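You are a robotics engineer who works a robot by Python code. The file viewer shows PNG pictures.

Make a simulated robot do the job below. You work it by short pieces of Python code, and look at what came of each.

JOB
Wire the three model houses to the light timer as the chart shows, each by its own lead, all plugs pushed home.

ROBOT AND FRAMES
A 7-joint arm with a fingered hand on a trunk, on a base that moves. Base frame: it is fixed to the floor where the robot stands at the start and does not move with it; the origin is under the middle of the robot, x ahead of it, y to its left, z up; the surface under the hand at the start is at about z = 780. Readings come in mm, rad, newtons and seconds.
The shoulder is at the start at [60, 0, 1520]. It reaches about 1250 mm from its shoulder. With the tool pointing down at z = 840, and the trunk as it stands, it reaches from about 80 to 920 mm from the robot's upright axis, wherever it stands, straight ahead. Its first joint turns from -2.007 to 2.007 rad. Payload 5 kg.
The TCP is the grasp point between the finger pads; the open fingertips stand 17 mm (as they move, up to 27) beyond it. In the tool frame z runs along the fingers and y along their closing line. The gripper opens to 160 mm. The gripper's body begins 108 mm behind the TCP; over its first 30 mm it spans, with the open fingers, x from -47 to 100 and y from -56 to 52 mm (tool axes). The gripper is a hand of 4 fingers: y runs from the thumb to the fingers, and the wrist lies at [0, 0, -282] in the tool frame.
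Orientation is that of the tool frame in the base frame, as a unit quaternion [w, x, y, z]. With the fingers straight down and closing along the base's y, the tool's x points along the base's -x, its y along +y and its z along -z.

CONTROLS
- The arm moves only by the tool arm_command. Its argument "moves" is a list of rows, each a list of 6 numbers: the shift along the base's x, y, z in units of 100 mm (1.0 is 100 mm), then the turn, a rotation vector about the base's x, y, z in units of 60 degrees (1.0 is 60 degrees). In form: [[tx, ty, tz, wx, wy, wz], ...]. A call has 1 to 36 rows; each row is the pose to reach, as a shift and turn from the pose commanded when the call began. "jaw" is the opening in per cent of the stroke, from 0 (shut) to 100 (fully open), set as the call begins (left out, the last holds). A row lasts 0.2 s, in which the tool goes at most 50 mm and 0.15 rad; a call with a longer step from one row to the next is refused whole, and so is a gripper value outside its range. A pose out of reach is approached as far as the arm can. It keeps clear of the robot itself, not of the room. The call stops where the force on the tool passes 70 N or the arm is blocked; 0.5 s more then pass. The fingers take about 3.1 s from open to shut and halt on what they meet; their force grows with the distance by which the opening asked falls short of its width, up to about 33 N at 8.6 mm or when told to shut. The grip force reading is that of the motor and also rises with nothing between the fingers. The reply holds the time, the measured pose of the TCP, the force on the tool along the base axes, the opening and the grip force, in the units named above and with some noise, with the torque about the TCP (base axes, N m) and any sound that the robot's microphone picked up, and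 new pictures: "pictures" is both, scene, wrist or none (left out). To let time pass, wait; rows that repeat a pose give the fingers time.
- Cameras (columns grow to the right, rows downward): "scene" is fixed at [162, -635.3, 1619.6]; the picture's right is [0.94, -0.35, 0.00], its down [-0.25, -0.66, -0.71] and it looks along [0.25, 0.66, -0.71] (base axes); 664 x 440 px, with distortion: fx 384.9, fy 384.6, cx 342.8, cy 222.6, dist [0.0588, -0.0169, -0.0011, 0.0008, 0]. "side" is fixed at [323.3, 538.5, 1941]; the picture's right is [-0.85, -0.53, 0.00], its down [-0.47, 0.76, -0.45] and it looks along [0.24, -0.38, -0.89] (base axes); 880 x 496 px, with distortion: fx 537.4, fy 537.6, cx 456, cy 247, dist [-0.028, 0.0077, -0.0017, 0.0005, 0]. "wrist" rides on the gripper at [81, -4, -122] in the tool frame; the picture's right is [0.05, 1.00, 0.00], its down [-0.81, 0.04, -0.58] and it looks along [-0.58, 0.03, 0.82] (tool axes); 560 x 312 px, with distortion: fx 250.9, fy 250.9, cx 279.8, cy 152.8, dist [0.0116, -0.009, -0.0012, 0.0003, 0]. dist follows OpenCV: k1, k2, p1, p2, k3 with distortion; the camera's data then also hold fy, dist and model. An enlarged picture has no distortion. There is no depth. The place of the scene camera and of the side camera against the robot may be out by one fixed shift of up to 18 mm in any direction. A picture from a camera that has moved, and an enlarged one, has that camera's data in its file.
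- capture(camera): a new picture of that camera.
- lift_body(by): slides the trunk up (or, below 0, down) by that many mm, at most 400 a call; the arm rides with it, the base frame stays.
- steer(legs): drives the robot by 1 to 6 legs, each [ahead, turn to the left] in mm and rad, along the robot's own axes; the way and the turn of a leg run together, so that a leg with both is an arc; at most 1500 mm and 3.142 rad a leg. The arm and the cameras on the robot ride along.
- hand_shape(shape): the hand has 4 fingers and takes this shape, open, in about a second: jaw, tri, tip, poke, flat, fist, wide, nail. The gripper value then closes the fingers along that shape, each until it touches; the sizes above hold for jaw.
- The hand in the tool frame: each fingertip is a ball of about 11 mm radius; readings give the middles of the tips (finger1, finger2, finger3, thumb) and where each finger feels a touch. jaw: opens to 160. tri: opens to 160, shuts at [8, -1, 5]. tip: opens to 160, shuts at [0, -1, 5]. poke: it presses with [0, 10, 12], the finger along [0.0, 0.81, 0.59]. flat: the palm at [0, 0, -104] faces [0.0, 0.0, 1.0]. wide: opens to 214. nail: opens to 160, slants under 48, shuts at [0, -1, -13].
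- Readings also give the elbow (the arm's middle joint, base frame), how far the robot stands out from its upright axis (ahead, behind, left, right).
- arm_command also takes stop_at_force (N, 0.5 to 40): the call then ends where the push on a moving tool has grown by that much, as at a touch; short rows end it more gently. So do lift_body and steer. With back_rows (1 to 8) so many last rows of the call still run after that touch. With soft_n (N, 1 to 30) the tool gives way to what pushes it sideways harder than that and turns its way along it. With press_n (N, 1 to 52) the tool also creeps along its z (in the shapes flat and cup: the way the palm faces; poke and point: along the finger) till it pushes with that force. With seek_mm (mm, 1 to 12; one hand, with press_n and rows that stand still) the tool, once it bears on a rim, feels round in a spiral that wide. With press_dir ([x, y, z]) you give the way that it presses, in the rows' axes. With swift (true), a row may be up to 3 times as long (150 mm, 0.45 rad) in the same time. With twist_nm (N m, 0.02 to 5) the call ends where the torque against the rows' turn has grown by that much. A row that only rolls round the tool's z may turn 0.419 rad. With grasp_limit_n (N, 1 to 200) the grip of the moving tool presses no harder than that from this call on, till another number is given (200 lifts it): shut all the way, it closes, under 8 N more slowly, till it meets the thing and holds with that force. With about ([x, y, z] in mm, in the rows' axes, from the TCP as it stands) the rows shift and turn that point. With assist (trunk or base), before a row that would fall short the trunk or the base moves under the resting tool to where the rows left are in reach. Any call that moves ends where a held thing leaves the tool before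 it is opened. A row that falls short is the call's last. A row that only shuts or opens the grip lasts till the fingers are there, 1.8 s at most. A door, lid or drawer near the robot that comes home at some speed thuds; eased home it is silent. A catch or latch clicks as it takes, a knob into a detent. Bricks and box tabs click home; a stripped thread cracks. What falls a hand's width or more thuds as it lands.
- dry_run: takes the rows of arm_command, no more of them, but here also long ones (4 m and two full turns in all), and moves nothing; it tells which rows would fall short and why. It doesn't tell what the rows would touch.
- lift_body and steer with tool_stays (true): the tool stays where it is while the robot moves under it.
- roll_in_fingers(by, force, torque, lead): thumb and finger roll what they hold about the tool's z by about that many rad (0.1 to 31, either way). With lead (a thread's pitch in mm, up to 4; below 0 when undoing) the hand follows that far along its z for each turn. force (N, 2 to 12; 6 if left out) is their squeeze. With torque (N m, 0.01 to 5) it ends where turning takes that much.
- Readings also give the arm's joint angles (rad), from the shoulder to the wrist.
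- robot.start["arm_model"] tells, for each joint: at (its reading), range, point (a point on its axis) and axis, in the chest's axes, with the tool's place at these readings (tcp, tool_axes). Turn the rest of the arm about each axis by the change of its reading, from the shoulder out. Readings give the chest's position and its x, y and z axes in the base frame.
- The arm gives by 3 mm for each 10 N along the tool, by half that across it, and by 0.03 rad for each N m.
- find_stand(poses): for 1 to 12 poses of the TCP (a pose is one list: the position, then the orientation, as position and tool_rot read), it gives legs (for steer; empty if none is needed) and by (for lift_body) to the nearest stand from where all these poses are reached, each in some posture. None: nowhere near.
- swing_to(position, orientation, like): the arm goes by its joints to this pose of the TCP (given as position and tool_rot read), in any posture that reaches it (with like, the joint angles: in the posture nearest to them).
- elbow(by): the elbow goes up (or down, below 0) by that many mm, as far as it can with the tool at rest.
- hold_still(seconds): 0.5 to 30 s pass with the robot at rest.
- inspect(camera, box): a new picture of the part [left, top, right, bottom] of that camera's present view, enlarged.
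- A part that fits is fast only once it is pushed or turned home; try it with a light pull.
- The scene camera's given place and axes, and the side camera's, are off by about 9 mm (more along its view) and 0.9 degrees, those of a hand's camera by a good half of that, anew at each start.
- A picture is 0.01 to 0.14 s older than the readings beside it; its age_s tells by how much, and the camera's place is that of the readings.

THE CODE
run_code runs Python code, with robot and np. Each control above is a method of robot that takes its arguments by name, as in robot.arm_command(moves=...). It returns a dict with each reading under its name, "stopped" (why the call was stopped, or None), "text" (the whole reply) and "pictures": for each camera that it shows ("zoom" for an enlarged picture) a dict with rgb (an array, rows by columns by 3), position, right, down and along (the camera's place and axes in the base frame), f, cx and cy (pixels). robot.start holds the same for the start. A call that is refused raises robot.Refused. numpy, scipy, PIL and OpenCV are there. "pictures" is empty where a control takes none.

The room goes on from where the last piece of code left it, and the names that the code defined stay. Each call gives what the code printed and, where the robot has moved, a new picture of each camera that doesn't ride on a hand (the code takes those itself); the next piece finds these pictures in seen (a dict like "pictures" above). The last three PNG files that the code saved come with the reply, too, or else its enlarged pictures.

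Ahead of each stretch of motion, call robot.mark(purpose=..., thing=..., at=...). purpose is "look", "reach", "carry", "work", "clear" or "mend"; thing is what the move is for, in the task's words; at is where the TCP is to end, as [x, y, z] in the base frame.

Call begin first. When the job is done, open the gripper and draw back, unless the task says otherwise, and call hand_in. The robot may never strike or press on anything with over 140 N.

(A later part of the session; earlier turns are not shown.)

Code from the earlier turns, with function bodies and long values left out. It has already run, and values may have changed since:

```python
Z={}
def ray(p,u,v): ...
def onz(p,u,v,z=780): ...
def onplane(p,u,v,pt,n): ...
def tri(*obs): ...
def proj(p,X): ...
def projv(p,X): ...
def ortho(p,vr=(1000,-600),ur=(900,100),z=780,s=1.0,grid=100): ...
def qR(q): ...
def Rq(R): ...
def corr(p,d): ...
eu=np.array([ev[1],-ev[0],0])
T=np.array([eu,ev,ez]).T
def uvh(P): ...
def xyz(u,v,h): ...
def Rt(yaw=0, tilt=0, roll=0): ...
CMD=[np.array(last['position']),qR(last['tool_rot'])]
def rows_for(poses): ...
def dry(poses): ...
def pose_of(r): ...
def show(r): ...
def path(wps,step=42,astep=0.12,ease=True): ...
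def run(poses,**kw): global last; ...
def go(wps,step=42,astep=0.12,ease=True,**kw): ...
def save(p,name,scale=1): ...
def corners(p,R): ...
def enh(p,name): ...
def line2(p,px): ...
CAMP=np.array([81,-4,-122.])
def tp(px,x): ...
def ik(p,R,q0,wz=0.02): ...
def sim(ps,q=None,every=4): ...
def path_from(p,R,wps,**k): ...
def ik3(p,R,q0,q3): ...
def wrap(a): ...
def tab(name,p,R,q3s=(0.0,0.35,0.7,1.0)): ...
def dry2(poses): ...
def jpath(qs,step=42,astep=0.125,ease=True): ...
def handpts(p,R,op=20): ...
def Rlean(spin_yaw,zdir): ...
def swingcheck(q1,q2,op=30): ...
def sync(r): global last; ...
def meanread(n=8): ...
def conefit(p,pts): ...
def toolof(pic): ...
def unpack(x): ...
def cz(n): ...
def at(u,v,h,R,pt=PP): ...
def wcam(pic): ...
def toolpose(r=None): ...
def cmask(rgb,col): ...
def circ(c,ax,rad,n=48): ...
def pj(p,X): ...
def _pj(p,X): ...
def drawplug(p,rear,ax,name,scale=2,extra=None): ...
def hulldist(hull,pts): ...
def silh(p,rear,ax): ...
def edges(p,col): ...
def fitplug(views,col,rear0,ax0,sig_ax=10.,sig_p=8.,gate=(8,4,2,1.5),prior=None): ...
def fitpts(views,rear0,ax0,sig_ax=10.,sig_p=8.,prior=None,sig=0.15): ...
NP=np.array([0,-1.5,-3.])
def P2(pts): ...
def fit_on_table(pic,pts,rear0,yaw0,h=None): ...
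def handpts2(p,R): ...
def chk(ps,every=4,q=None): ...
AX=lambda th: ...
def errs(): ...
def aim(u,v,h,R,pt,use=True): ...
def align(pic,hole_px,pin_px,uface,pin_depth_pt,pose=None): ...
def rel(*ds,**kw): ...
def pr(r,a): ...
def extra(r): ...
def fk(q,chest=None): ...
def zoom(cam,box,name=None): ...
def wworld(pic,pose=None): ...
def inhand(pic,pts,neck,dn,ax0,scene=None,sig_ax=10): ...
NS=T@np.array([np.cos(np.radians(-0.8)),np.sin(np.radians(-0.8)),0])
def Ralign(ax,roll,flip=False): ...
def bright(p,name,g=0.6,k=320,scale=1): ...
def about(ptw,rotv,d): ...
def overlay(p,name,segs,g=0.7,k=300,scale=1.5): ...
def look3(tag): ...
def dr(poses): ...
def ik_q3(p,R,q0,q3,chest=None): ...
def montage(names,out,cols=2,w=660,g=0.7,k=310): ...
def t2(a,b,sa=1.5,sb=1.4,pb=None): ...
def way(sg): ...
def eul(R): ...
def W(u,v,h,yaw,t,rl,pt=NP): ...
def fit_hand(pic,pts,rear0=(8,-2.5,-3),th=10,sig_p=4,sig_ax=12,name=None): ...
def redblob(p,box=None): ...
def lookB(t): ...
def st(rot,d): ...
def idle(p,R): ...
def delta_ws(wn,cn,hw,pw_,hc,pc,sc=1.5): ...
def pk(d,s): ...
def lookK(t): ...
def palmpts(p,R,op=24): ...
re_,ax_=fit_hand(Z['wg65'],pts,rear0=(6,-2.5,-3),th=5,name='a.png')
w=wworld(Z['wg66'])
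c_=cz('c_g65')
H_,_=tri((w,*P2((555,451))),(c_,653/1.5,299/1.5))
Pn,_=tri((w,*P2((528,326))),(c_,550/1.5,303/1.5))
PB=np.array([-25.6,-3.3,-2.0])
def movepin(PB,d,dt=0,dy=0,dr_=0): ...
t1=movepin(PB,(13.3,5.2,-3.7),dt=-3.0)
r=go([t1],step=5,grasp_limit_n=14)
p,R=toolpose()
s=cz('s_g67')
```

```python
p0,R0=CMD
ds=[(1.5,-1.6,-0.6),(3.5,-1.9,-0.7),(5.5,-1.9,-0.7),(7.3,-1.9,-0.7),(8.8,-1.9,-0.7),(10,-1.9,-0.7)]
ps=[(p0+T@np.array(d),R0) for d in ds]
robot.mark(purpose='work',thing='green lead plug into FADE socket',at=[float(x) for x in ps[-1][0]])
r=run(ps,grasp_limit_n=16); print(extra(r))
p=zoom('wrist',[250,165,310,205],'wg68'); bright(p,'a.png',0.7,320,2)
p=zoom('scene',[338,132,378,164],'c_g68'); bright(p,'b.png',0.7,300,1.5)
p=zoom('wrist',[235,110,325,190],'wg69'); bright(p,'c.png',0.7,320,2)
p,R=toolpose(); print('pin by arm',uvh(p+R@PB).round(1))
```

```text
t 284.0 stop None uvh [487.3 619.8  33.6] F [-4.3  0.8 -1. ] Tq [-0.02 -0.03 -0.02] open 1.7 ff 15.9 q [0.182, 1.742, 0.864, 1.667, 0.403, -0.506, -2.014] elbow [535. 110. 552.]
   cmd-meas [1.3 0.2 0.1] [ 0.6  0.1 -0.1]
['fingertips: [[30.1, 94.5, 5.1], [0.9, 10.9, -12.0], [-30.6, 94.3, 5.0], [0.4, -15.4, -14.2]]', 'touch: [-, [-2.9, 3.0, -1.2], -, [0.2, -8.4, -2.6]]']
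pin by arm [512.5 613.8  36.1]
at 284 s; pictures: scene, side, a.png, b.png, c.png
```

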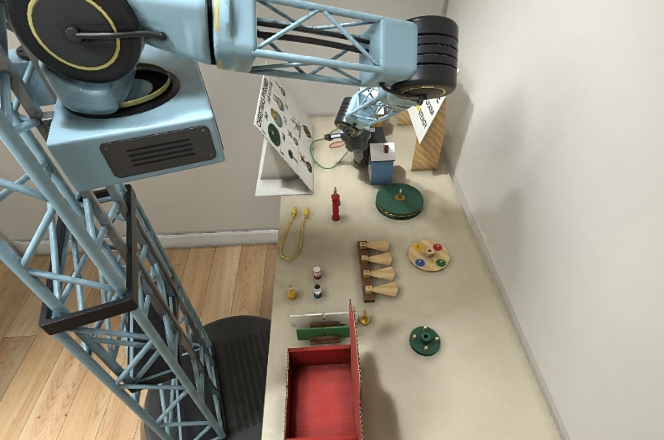

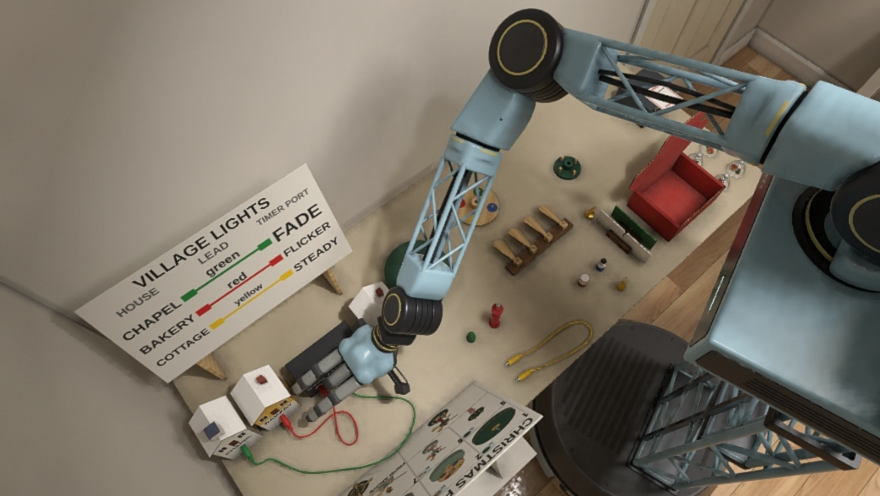

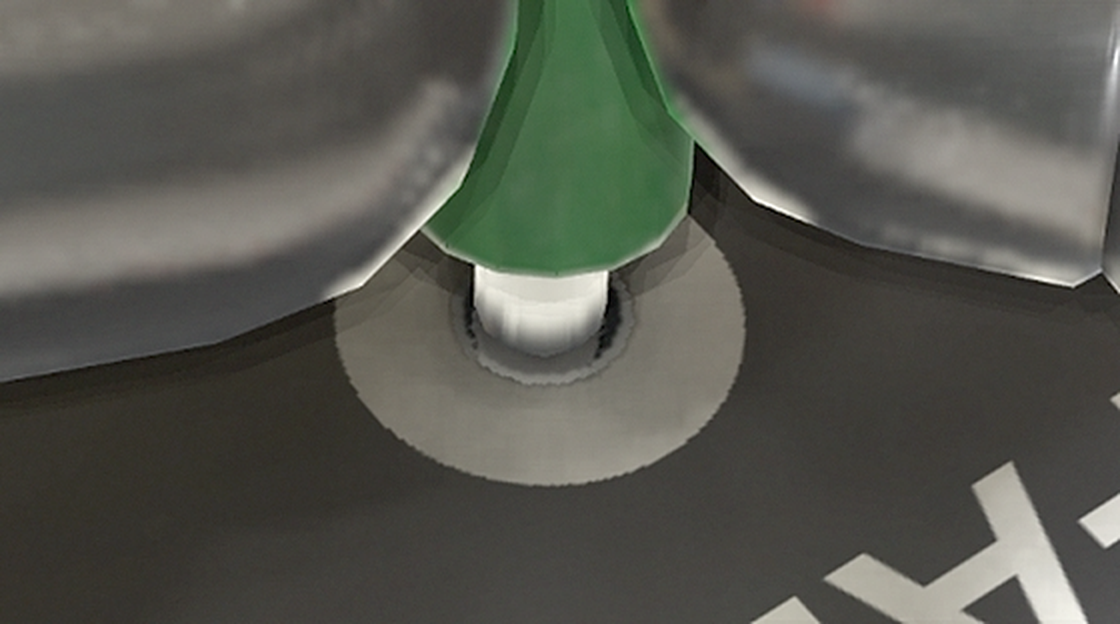

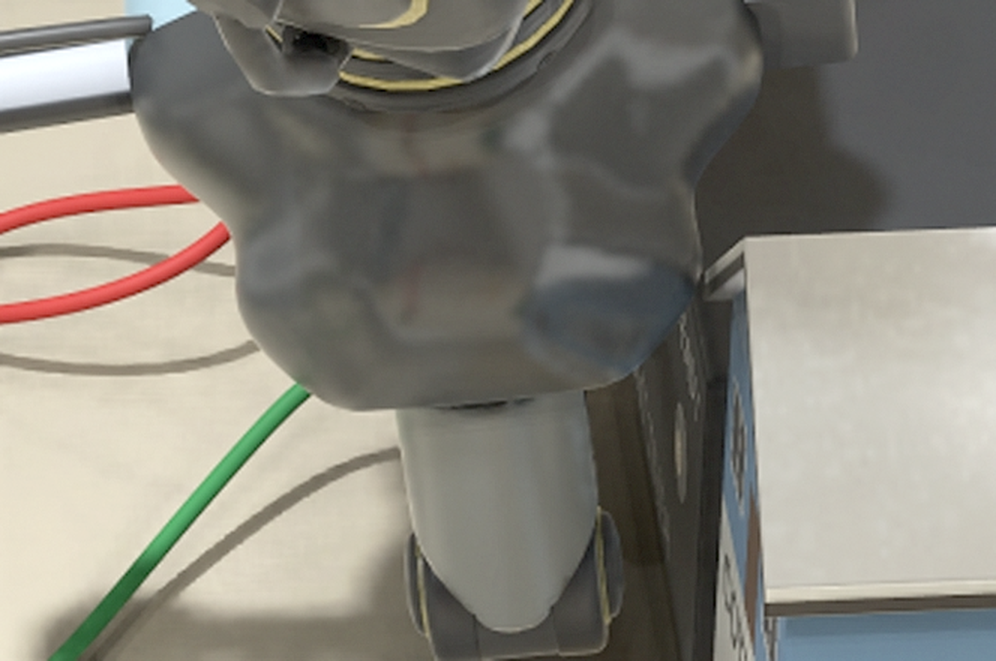

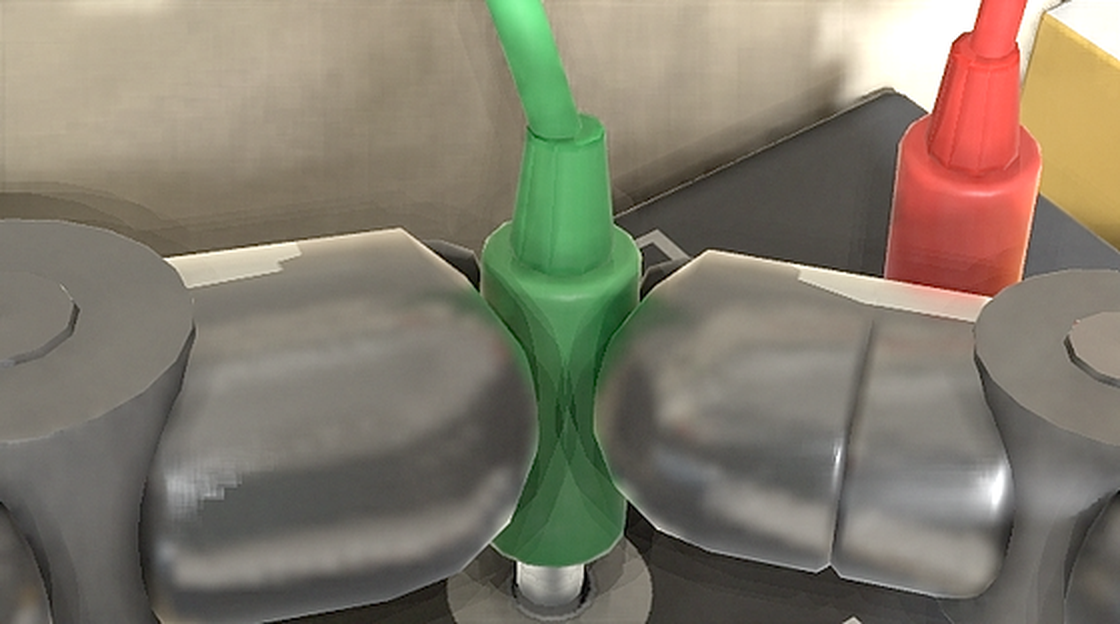

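```python
pts=[(481,262),(485,240),(498,226),(641,262),(636,238),(620,222),(495,542),(515,559),(545,566),(575,565),(603,555),(622,537),(626,500)]
re_,ax_=fit_hand(Z['wg69'],pts,rear0=(6,-2.5,-1),th=4,name='a.png')
p,R=toolpose()
rs=CAMP+0.967*(re_-CAMP); fs=CAMP+0.967*(re_+ax_*26-CAMP)
print('rear',rs.round(1),uvh(p+R@rs).round(1),'front',fs.round(1),uvh(p+R@fs).round(1))
hole=onplane(wworld(Z['wg68']),*P2((543,317)),xyz(510.3,0,0),eu); print('hole',uvh(hole).round(1),(R.T@(hole-p)).round(1))
# top of barrel front vs hole along the same ray family
def gap(pic,top_px,hole_px,uface=510.3,pose=None):
    pose=pose or toolpose(); w=wworld(pic,pose); p,R=pose
    H=onplane(w,*P2(hole_px),xyz(uface,0,0),eu)
    up=-R[:,2]; up=up-NS*(up@NS); up/=np.linalg.norm(up)
    X=onplane(w,*P2(top_px),H+up*5.6,up); print('gap',((H-X)@NS).round(1),'lat',((X-H)@np.cross(up,NS)).round(1)); return H
gap(Z['wg68'],(556,275),(543,317))
montage(['wr13','wr15','wr46','wg68'],'b.png')
```

```text
rear [ 6.1 -2.4  0.1] theta 0.3 skew 1.2 z at x=-3 0.2 tip [-29.8  -1.7   0.3] res 1.3
rear [ 8.6 -2.5 -3.9] [478.5 616.5  33.7] front [-16.5  -2.   -3.8] [503.3 614.6  37.2]
hole [510.3 613.8  38.3] [-23.7  -1.9  -4. ]
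gap 9.5 lat -0.0
at 284 s; pictures: a.png, b.png
```

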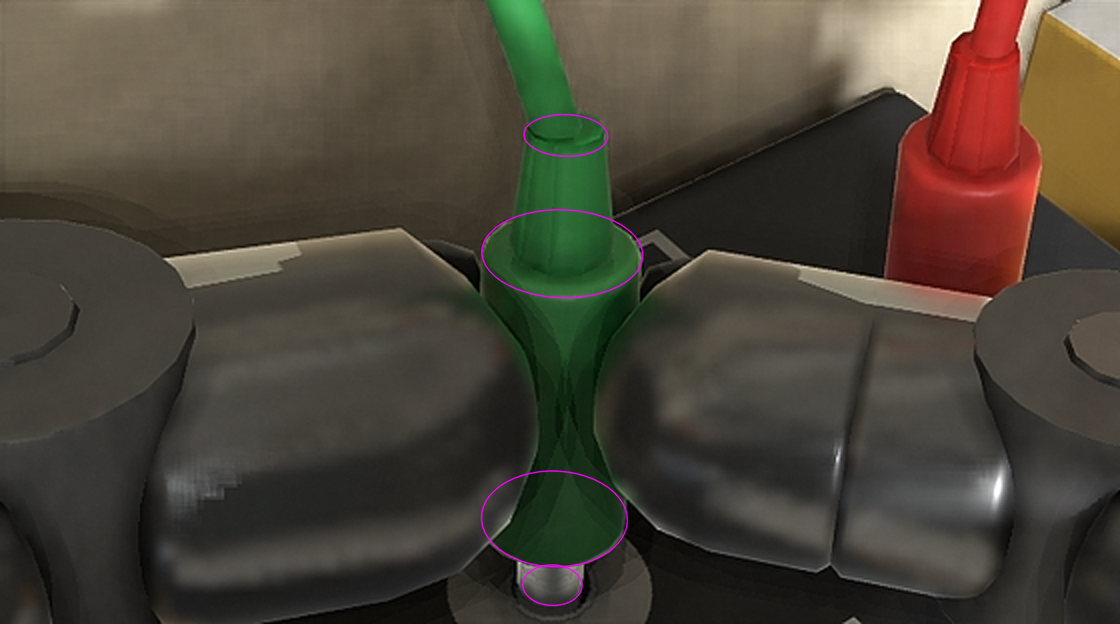

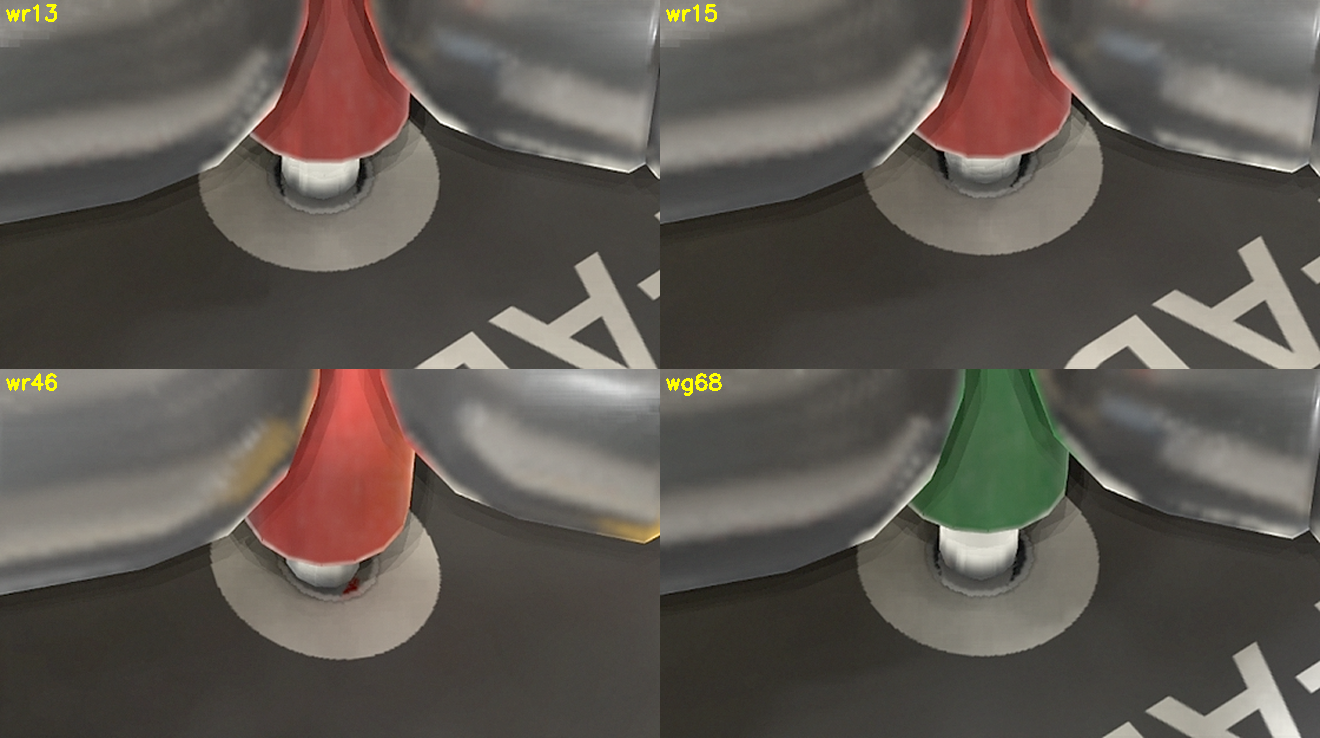

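```python
p0,R0=CMD; up=-R0[:,2]
ps=[(p0,R0),(p0,R0)]
for k_,(du,dz,dt) in enumerate([(0.9,0.4,0.5),(1.9,0.8,1.0),(2.9,1.1,1.3)]):
    q_=movepin(NP,(du,0,0),dt=dt); ps.append((q_[0]+up*dz,q_[1]))
robot.mark(purpose='work',thing='green lead plug into FADE socket',at=[float(x) for x in ps[-1][0]])
r=run(ps,grasp_limit_n=28); print(extra(r))
p=zoom('wrist',[250,165,310,205],'wg70'); bright(p,'a.png',0.7,320,2)
p=zoom('scene',[338,132,378,164],'c_g70'); bright(p,'b.png',0.7,300,1.5)
p=zoom('wrist',[235,110,325,190],'wg71'); bright(p,'c.png',0.7,320,2)
```

```text
t 285.3 stop None uvh [487.4 619.6  33.9] F [-6.2  0.1 -2.5] Tq [-0.01  0.06  0.01] open 0.0 ff 27.9 q [0.183, 1.749, 0.869, 1.676, 0.389, -0.538, -2.005] elbow [538. 106. 548.]
   cmd-meas [ 3.9 -0.3  0.7] [ 0.57 -0.2  -0.14]
['fingertips: [[30.3, 95.1, 3.8], [0.4, 11.4, -10.0], [-30.0, 95.9, 5.0], [-0.3, -16.2, -12.6]]', 'touch: [-, [-1.6, 4.3, -1.0], -, [-2.3, -7.8, -1.3]]']
at 285 s; pictures: scene, side, a.png, b.png, c.png
```

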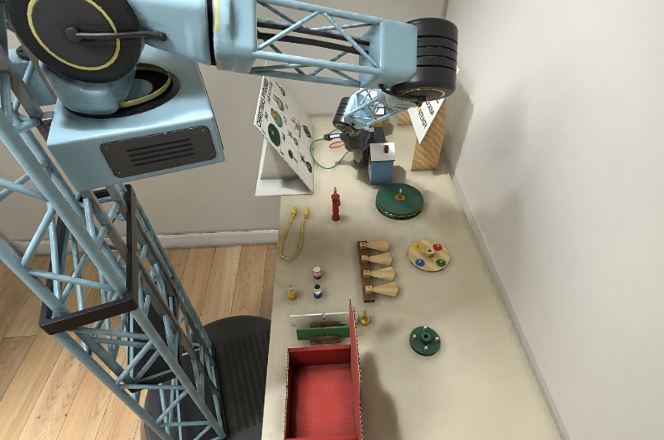

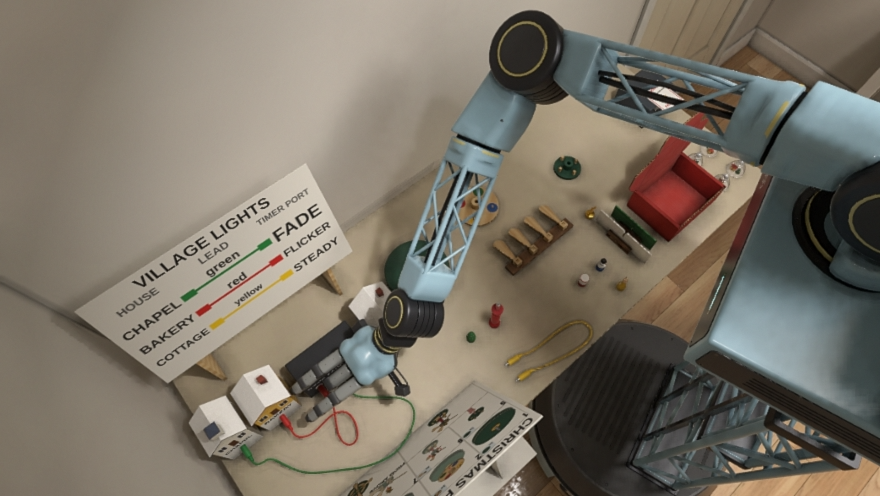

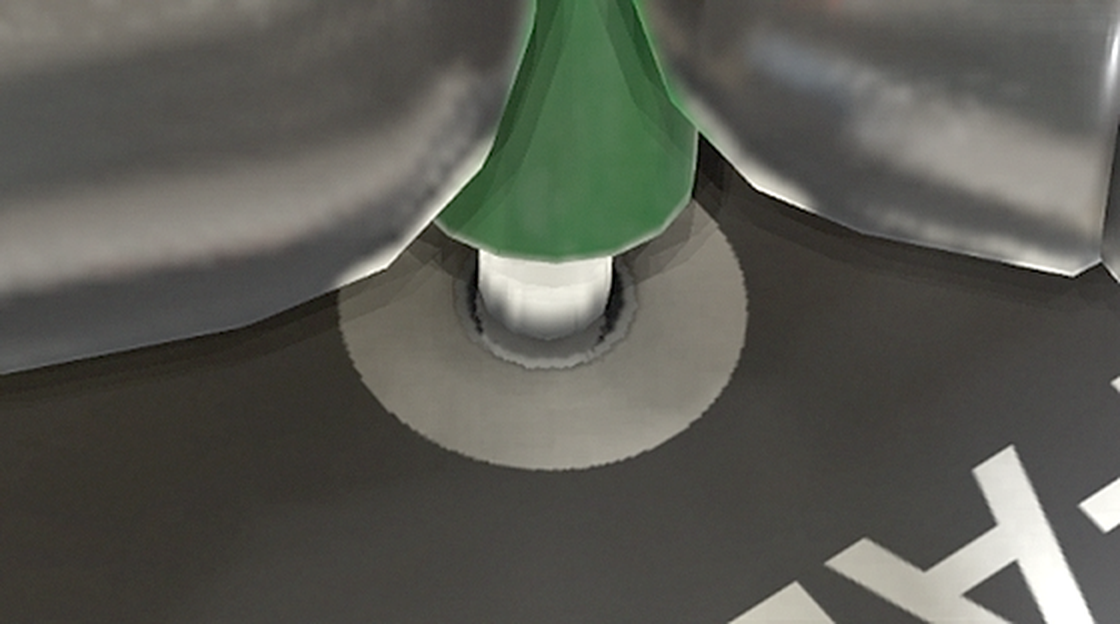

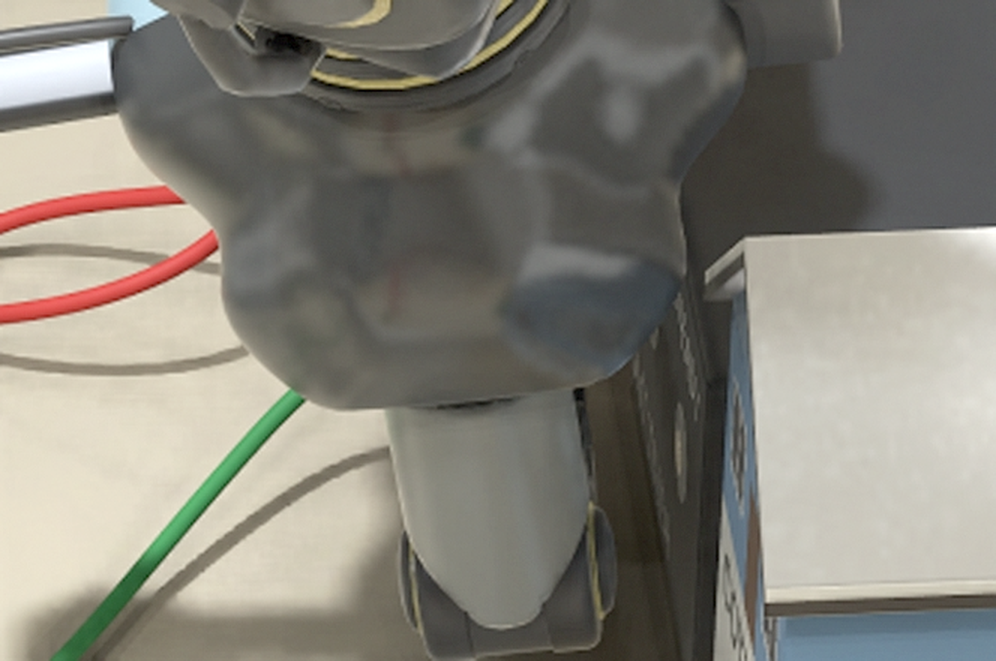

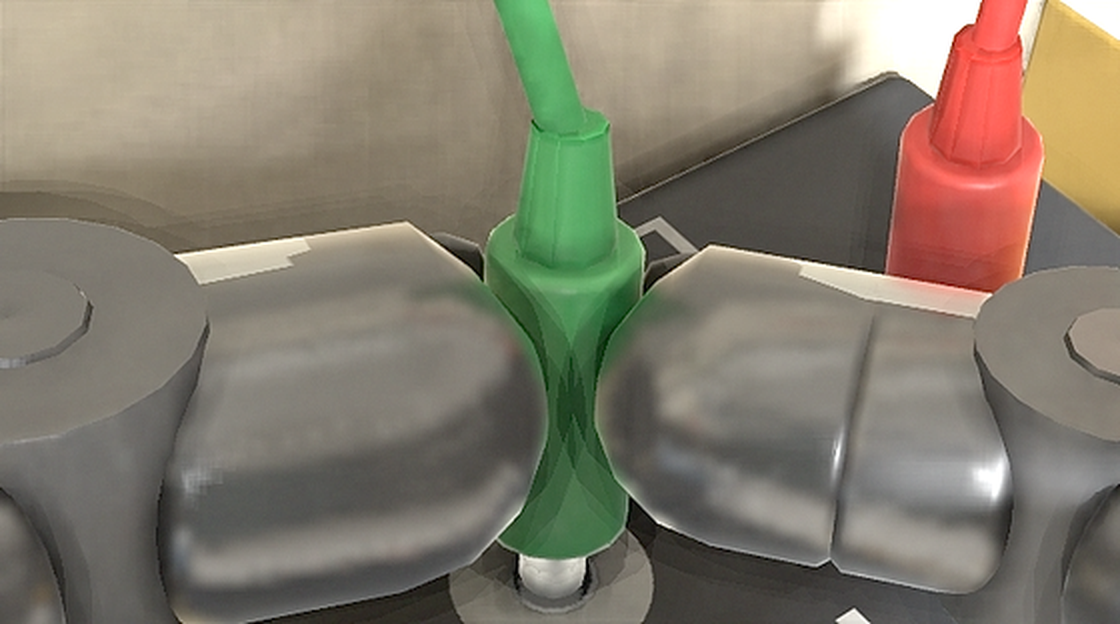

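```python
p0,R0=CMD
ps=[(p0+T@np.array(d),R0) for d in [(0,0.1,-0.8),(0.2,0.2,-1.6)]]
robot.mark(purpose='work',thing='green lead plug into FADE socket',at=[float(x) for x in ps[-1][0]])
r=run(ps); print(extra(r))
p=zoom('wrist',[250,165,310,205],'wg72'); bright(p,'a.png',0.7,320,2)
p=zoom('scene',[338,132,378,164],'c_g72'); bright(p,'b.png',0.7,300,1.5)
p=zoom('wrist',[235,110,325,190],'wg73'); bright(p,'c.png',0.7,320,2)
```

```text
t 285.9 stop None uvh [487.5 619.6  33.7] F [-8.2  0.1  0.1] Tq [-0.02 -0.02 -0.04] open 0.0 ff 28.2 q [0.182, 1.749, 0.869, 1.674, 0.389, -0.536, -2.004] elbow [536. 108. 547.]
   cmd-meas [ 4.1 -0.1 -0.7] [ 0.57 -0.2  -0.14]
['fingertips: [[30.3, 95.1, 3.8], [0.4, 11.4, -10.0], [-30.0, 95.9, 5.0], [-0.3, -16.2, -12.6]]', 'touch: [-, [-1.8, 2.9, -1.3], -, [-1.4, -8.3, -1.2]]']
at 286 s; pictures: scene, side, a.png, b.png, c.png
```

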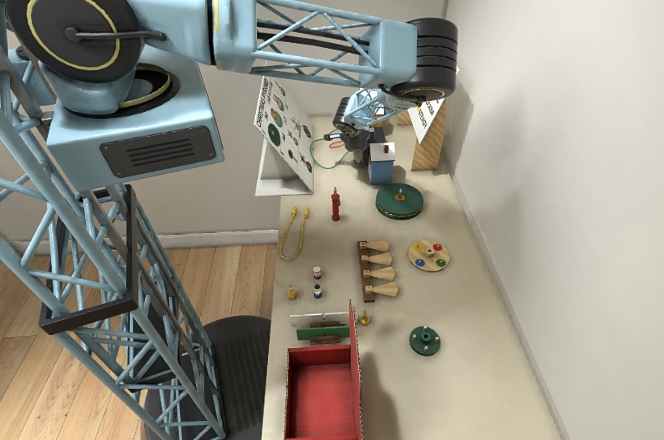

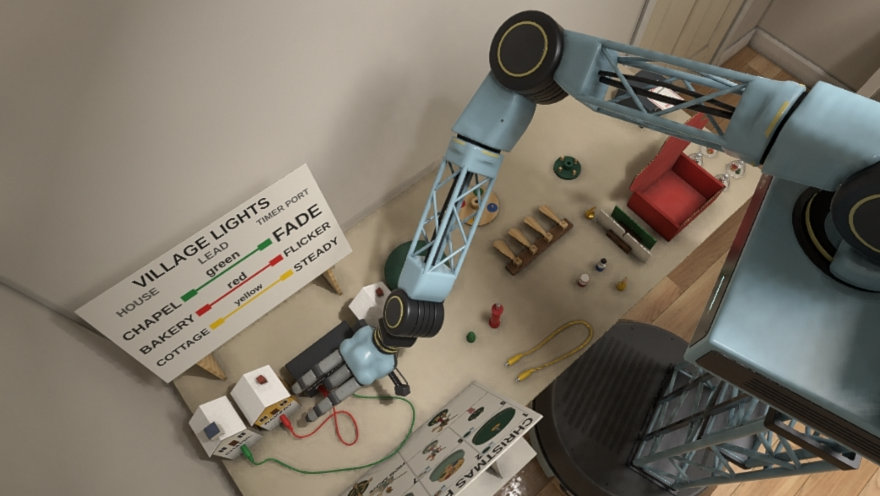

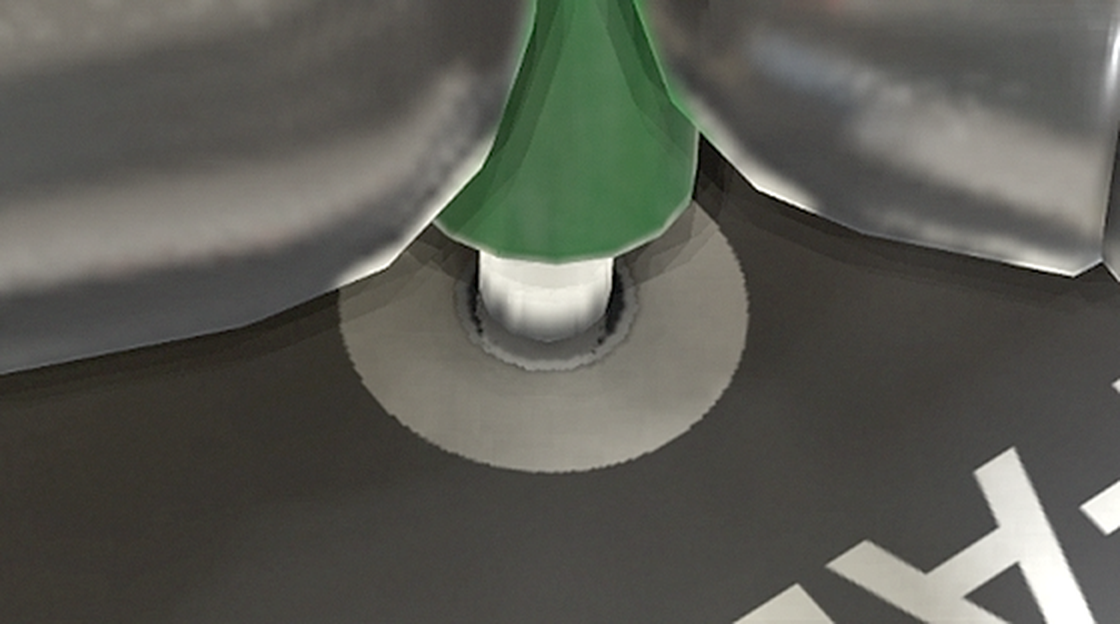

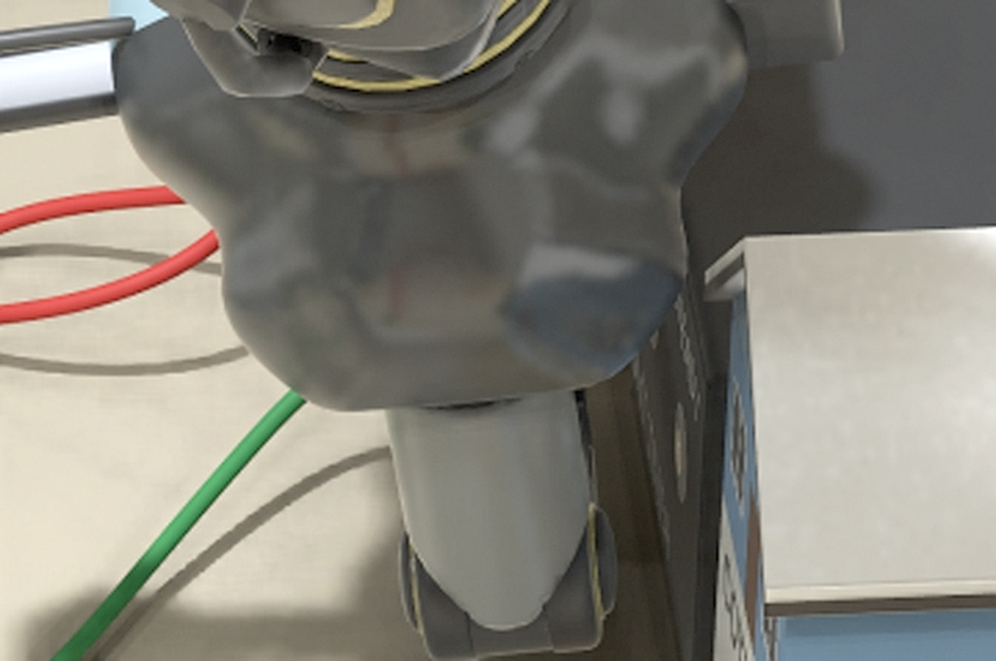

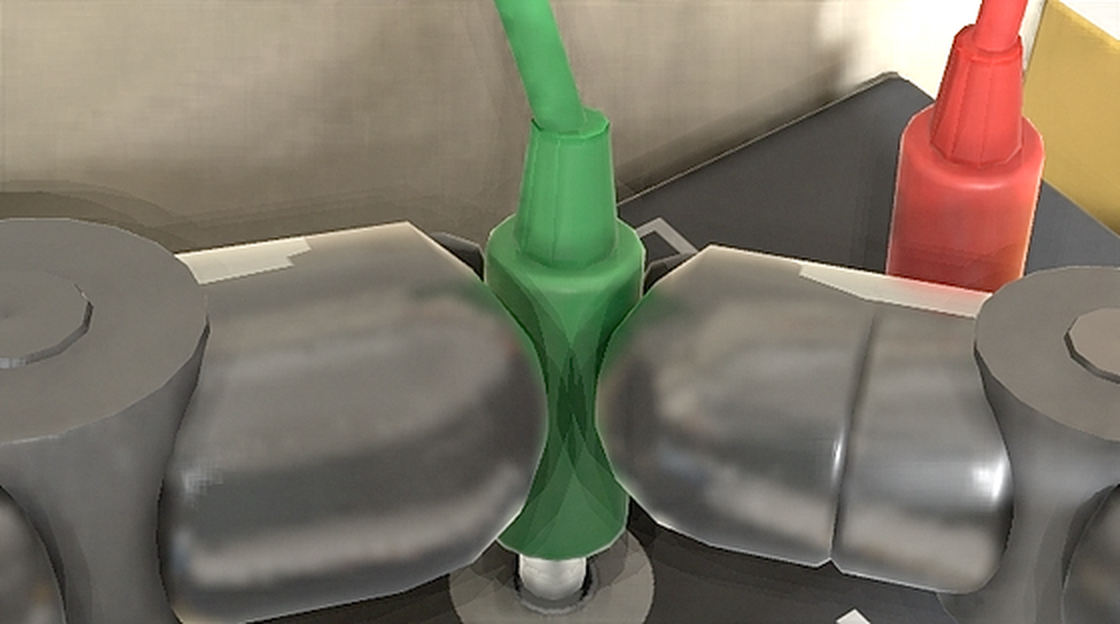

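```python
def gap2(name,top_px,colL,colR,colB,uface,cock=0):
    pic=Z[name]; pose=pic['pose']; w=wworld(pic,pose); p,R=pose
    F=xyz(uface,0,0)
    L_=onplane(w,*P2(colL),F,eu); R_=onplane(w,*P2(colR),F,eu); B_=onplane(w,*P2(colB),F,eu)
    rad=np.linalg.norm(L_-R_)/2
    e=(R_-L_)/np.linalg.norm(R_-L_); up=np.cross(e,eu); up*=np.sign(up[2])
    H=B_-up*rad
    o,d=ray(w,*P2(top_px)); n=np.cross(NS,up)
    # 2D: solve o+t d = H - g*a + 5.8*b
    c,s=np.cos(np.radians(cock)),np.sin(np.radians(cock)); a=NS*c+up*s; b=up*c-NS*s
    A=np.array([[d@NS,a@NS],[d@up,a@up]]); y=H+5.8*b-o; t,g=np.linalg.solve(A,[y@NS,y@up])
    print(name,'rad',rad.round(1),'gap',g.round(1),'tilt',eul(R))
k=1120/660
gap2('wr13',(322*k,162*k),(200*k,178*k),(439*k,178*k),(322*k,271*k),510.3,6)
gap2('wr15',((984-660)*k,159*k),((864-660)*k,165*k),((1102-660)*k,165*k),((986-660)*k,255*k),510.3,6)
gap2('wr46',(322*k,195*k),(210*k,(565-369)*k),(440*k,(565-369)*k),(335*k,(659-369)*k),511.2,2)
gap2('wg72',(556,262),(338,305),(748,310),(552,472),510.3,10)
gap2('wrr55',(503,474),(406,465),(588,470),(505,546),511.2,2)
gap2('wrr56',(510,471),(416,425),(603,430),(520,502),511.2,0)
```

```text
wr13 rad 8.3 gap 6.7 tilt [-0.98 37.76  6.48]
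wr15 rad 8.3 gap 5.5 tilt [-0.84 37.77  6.3 ]
wr46 rad 8.5 gap 6.8 tilt [ 8.66 16.84 12.53]
wg72 rad 8.4 gap 7.3 tilt [ 0.04 36.88 10.22]
wrr55 rad 8.5 gap 6.5 tilt [ 6.91 16.66 12.96]
wrr56 rad 8.6 gap 0.7 tilt [ 6.79 16.88 12.43]
at 286 s; pictures: none, as the robot has not moved
```

```python
p,R=toolpose()
pinw=CMD[0]+CMD[1]@np.array([-23.3,-1.9,-3.8])
t1=about(pinw,(0,4.6,-2.3),(0,0,0.3))
ps=path([t1],step=5,astep=0.025,ease=False)
robot.mark(purpose='work',thing='green lead plug into FADE socket',at=[float(x) for x in t1[0]])
r=run(ps); print(extra(r))
p=zoom('wrist',[250,165,310,205],'wg74'); bright(p,'a.png',0.7,320,2)
p=zoom('scene',[338,132,378,164],'c_g74'); bright(p,'b.png',0.7,300,1.5)
p=zoom('wrist',[235,110,325,190],'wg75'); bright(p,'c.png',0.7,320,2)
```

```text
t 287.1 stop None uvh [486.5 619.9  34.6] F [-5.2 -0.1  3.9] Tq [-0.01 -0.1   0.01] open 0.0 ff 28.3 q [0.173, 1.73, 0.864, 1.66, 0.466, -0.489, -1.983] elbow [539. 112. 555.]
   cmd-meas [5.  0.5 0.5] [ 0.71  0.15 -0.34]
['fingertips: [[30.3, 95.1, 3.8], [0.4, 11.4, -10.0], [-30.0, 95.9, 5.0], [-0.3, -16.2, -12.6]]', 'touch: [-, [-0.8, 4.1, -0.9], -, [0.9, -6.8, -1.0]]']
at 287 s; pictures: scene, side, a.png, b.png, c.png
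```

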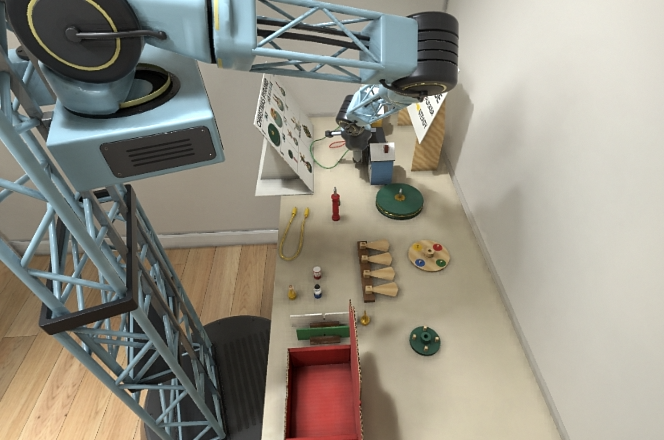

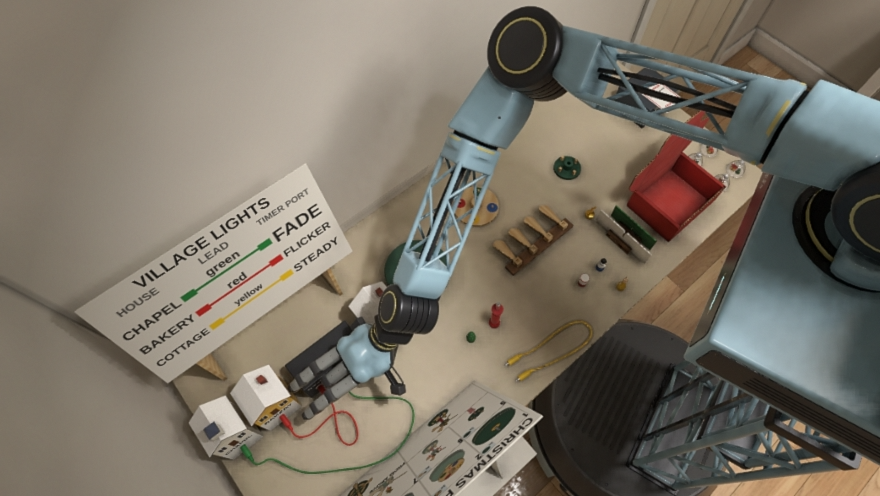

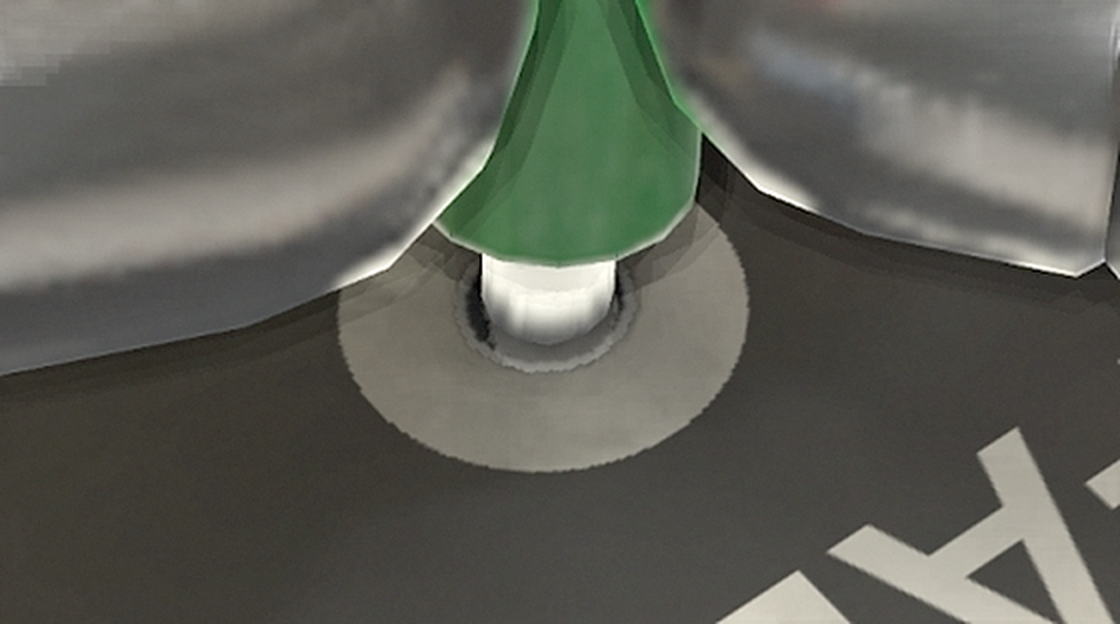

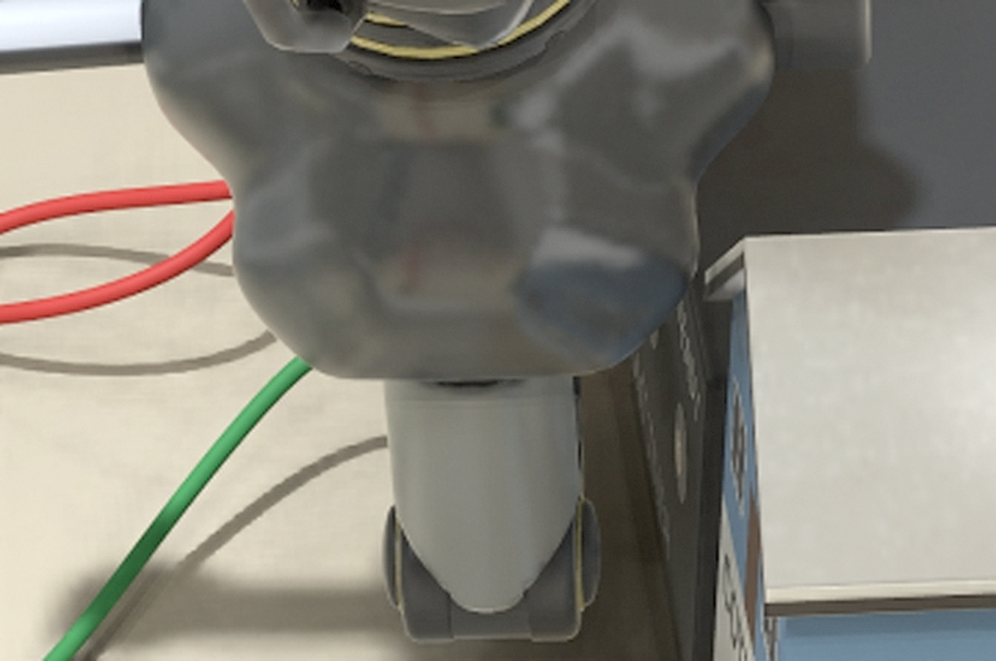

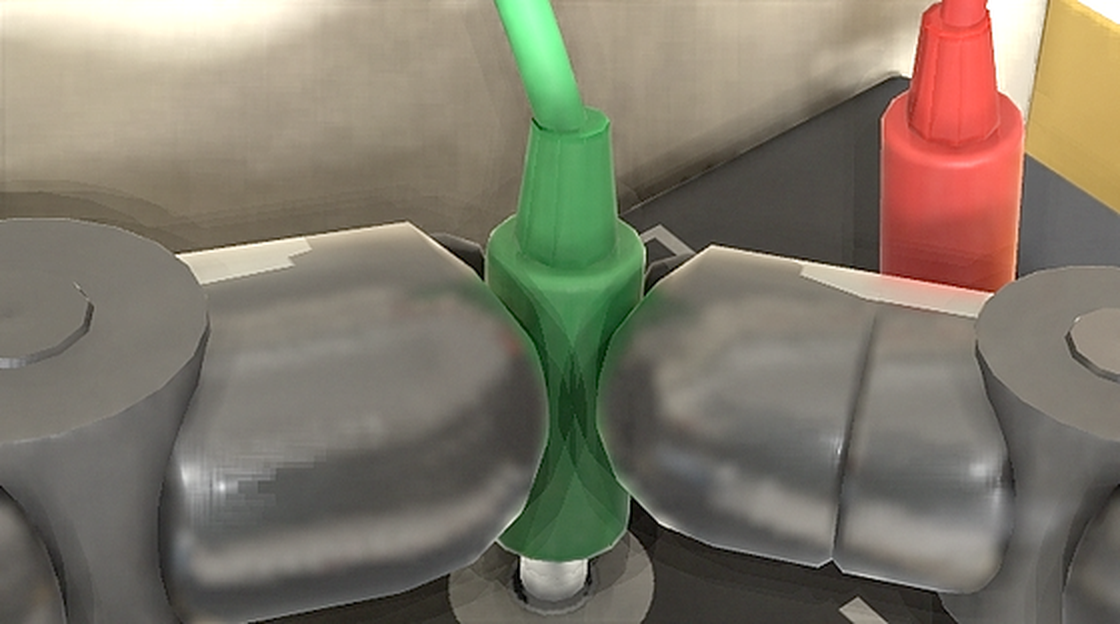

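```python
p0,R0=CMD
ps=[(p0+T@np.array(d),R0) for d in [(0,-0.2,0.9),(0.2,-0.4,1.7),(0.4,-0.5,2.3)]]
robot.mark(purpose='work',thing='green lead plug into FADE socket',at=[float(x) for x in ps[-1][0]])
r=run(ps); print(extra(r))
p=zoom('wrist',[250,165,310,205],'wg76'); bright(p,'a.png',0.7,320,2)
p=zoom('scene',[338,132,378,164],'c_g76'); bright(p,'b.png',0.7,300,1.5)
p=zoom('wrist',[235,110,325,190],'wg77'); bright(p,'c.png',0.7,320,2)
```

```text
t 287.8 stop None uvh [487.4 620.1  36.7] F [-4.7  1.9 -1.7] Tq [0.01 0.07 0.02] open 0.0 ff 28.4 q [0.173, 1.724, 0.862, 1.662, 0.471, -0.485, -1.983] elbow [538. 115. 559.]
   cmd-meas [ 4.5 -0.2  0.7] [ 0.81 -0.03 -0.28]
['fingertips: [[30.3, 95.1, 3.8], [0.4, 11.4, -10.0], [-30.0, 95.9, 5.0], [-0.3, -16.2, -12.6]]', 'touch: [-, [-2.2, 3.2, -0.9], -, [-2.0, -8.3, -1.0]]']
at 288 s; pictures: scene, side, a.png, b.png, c.png
```

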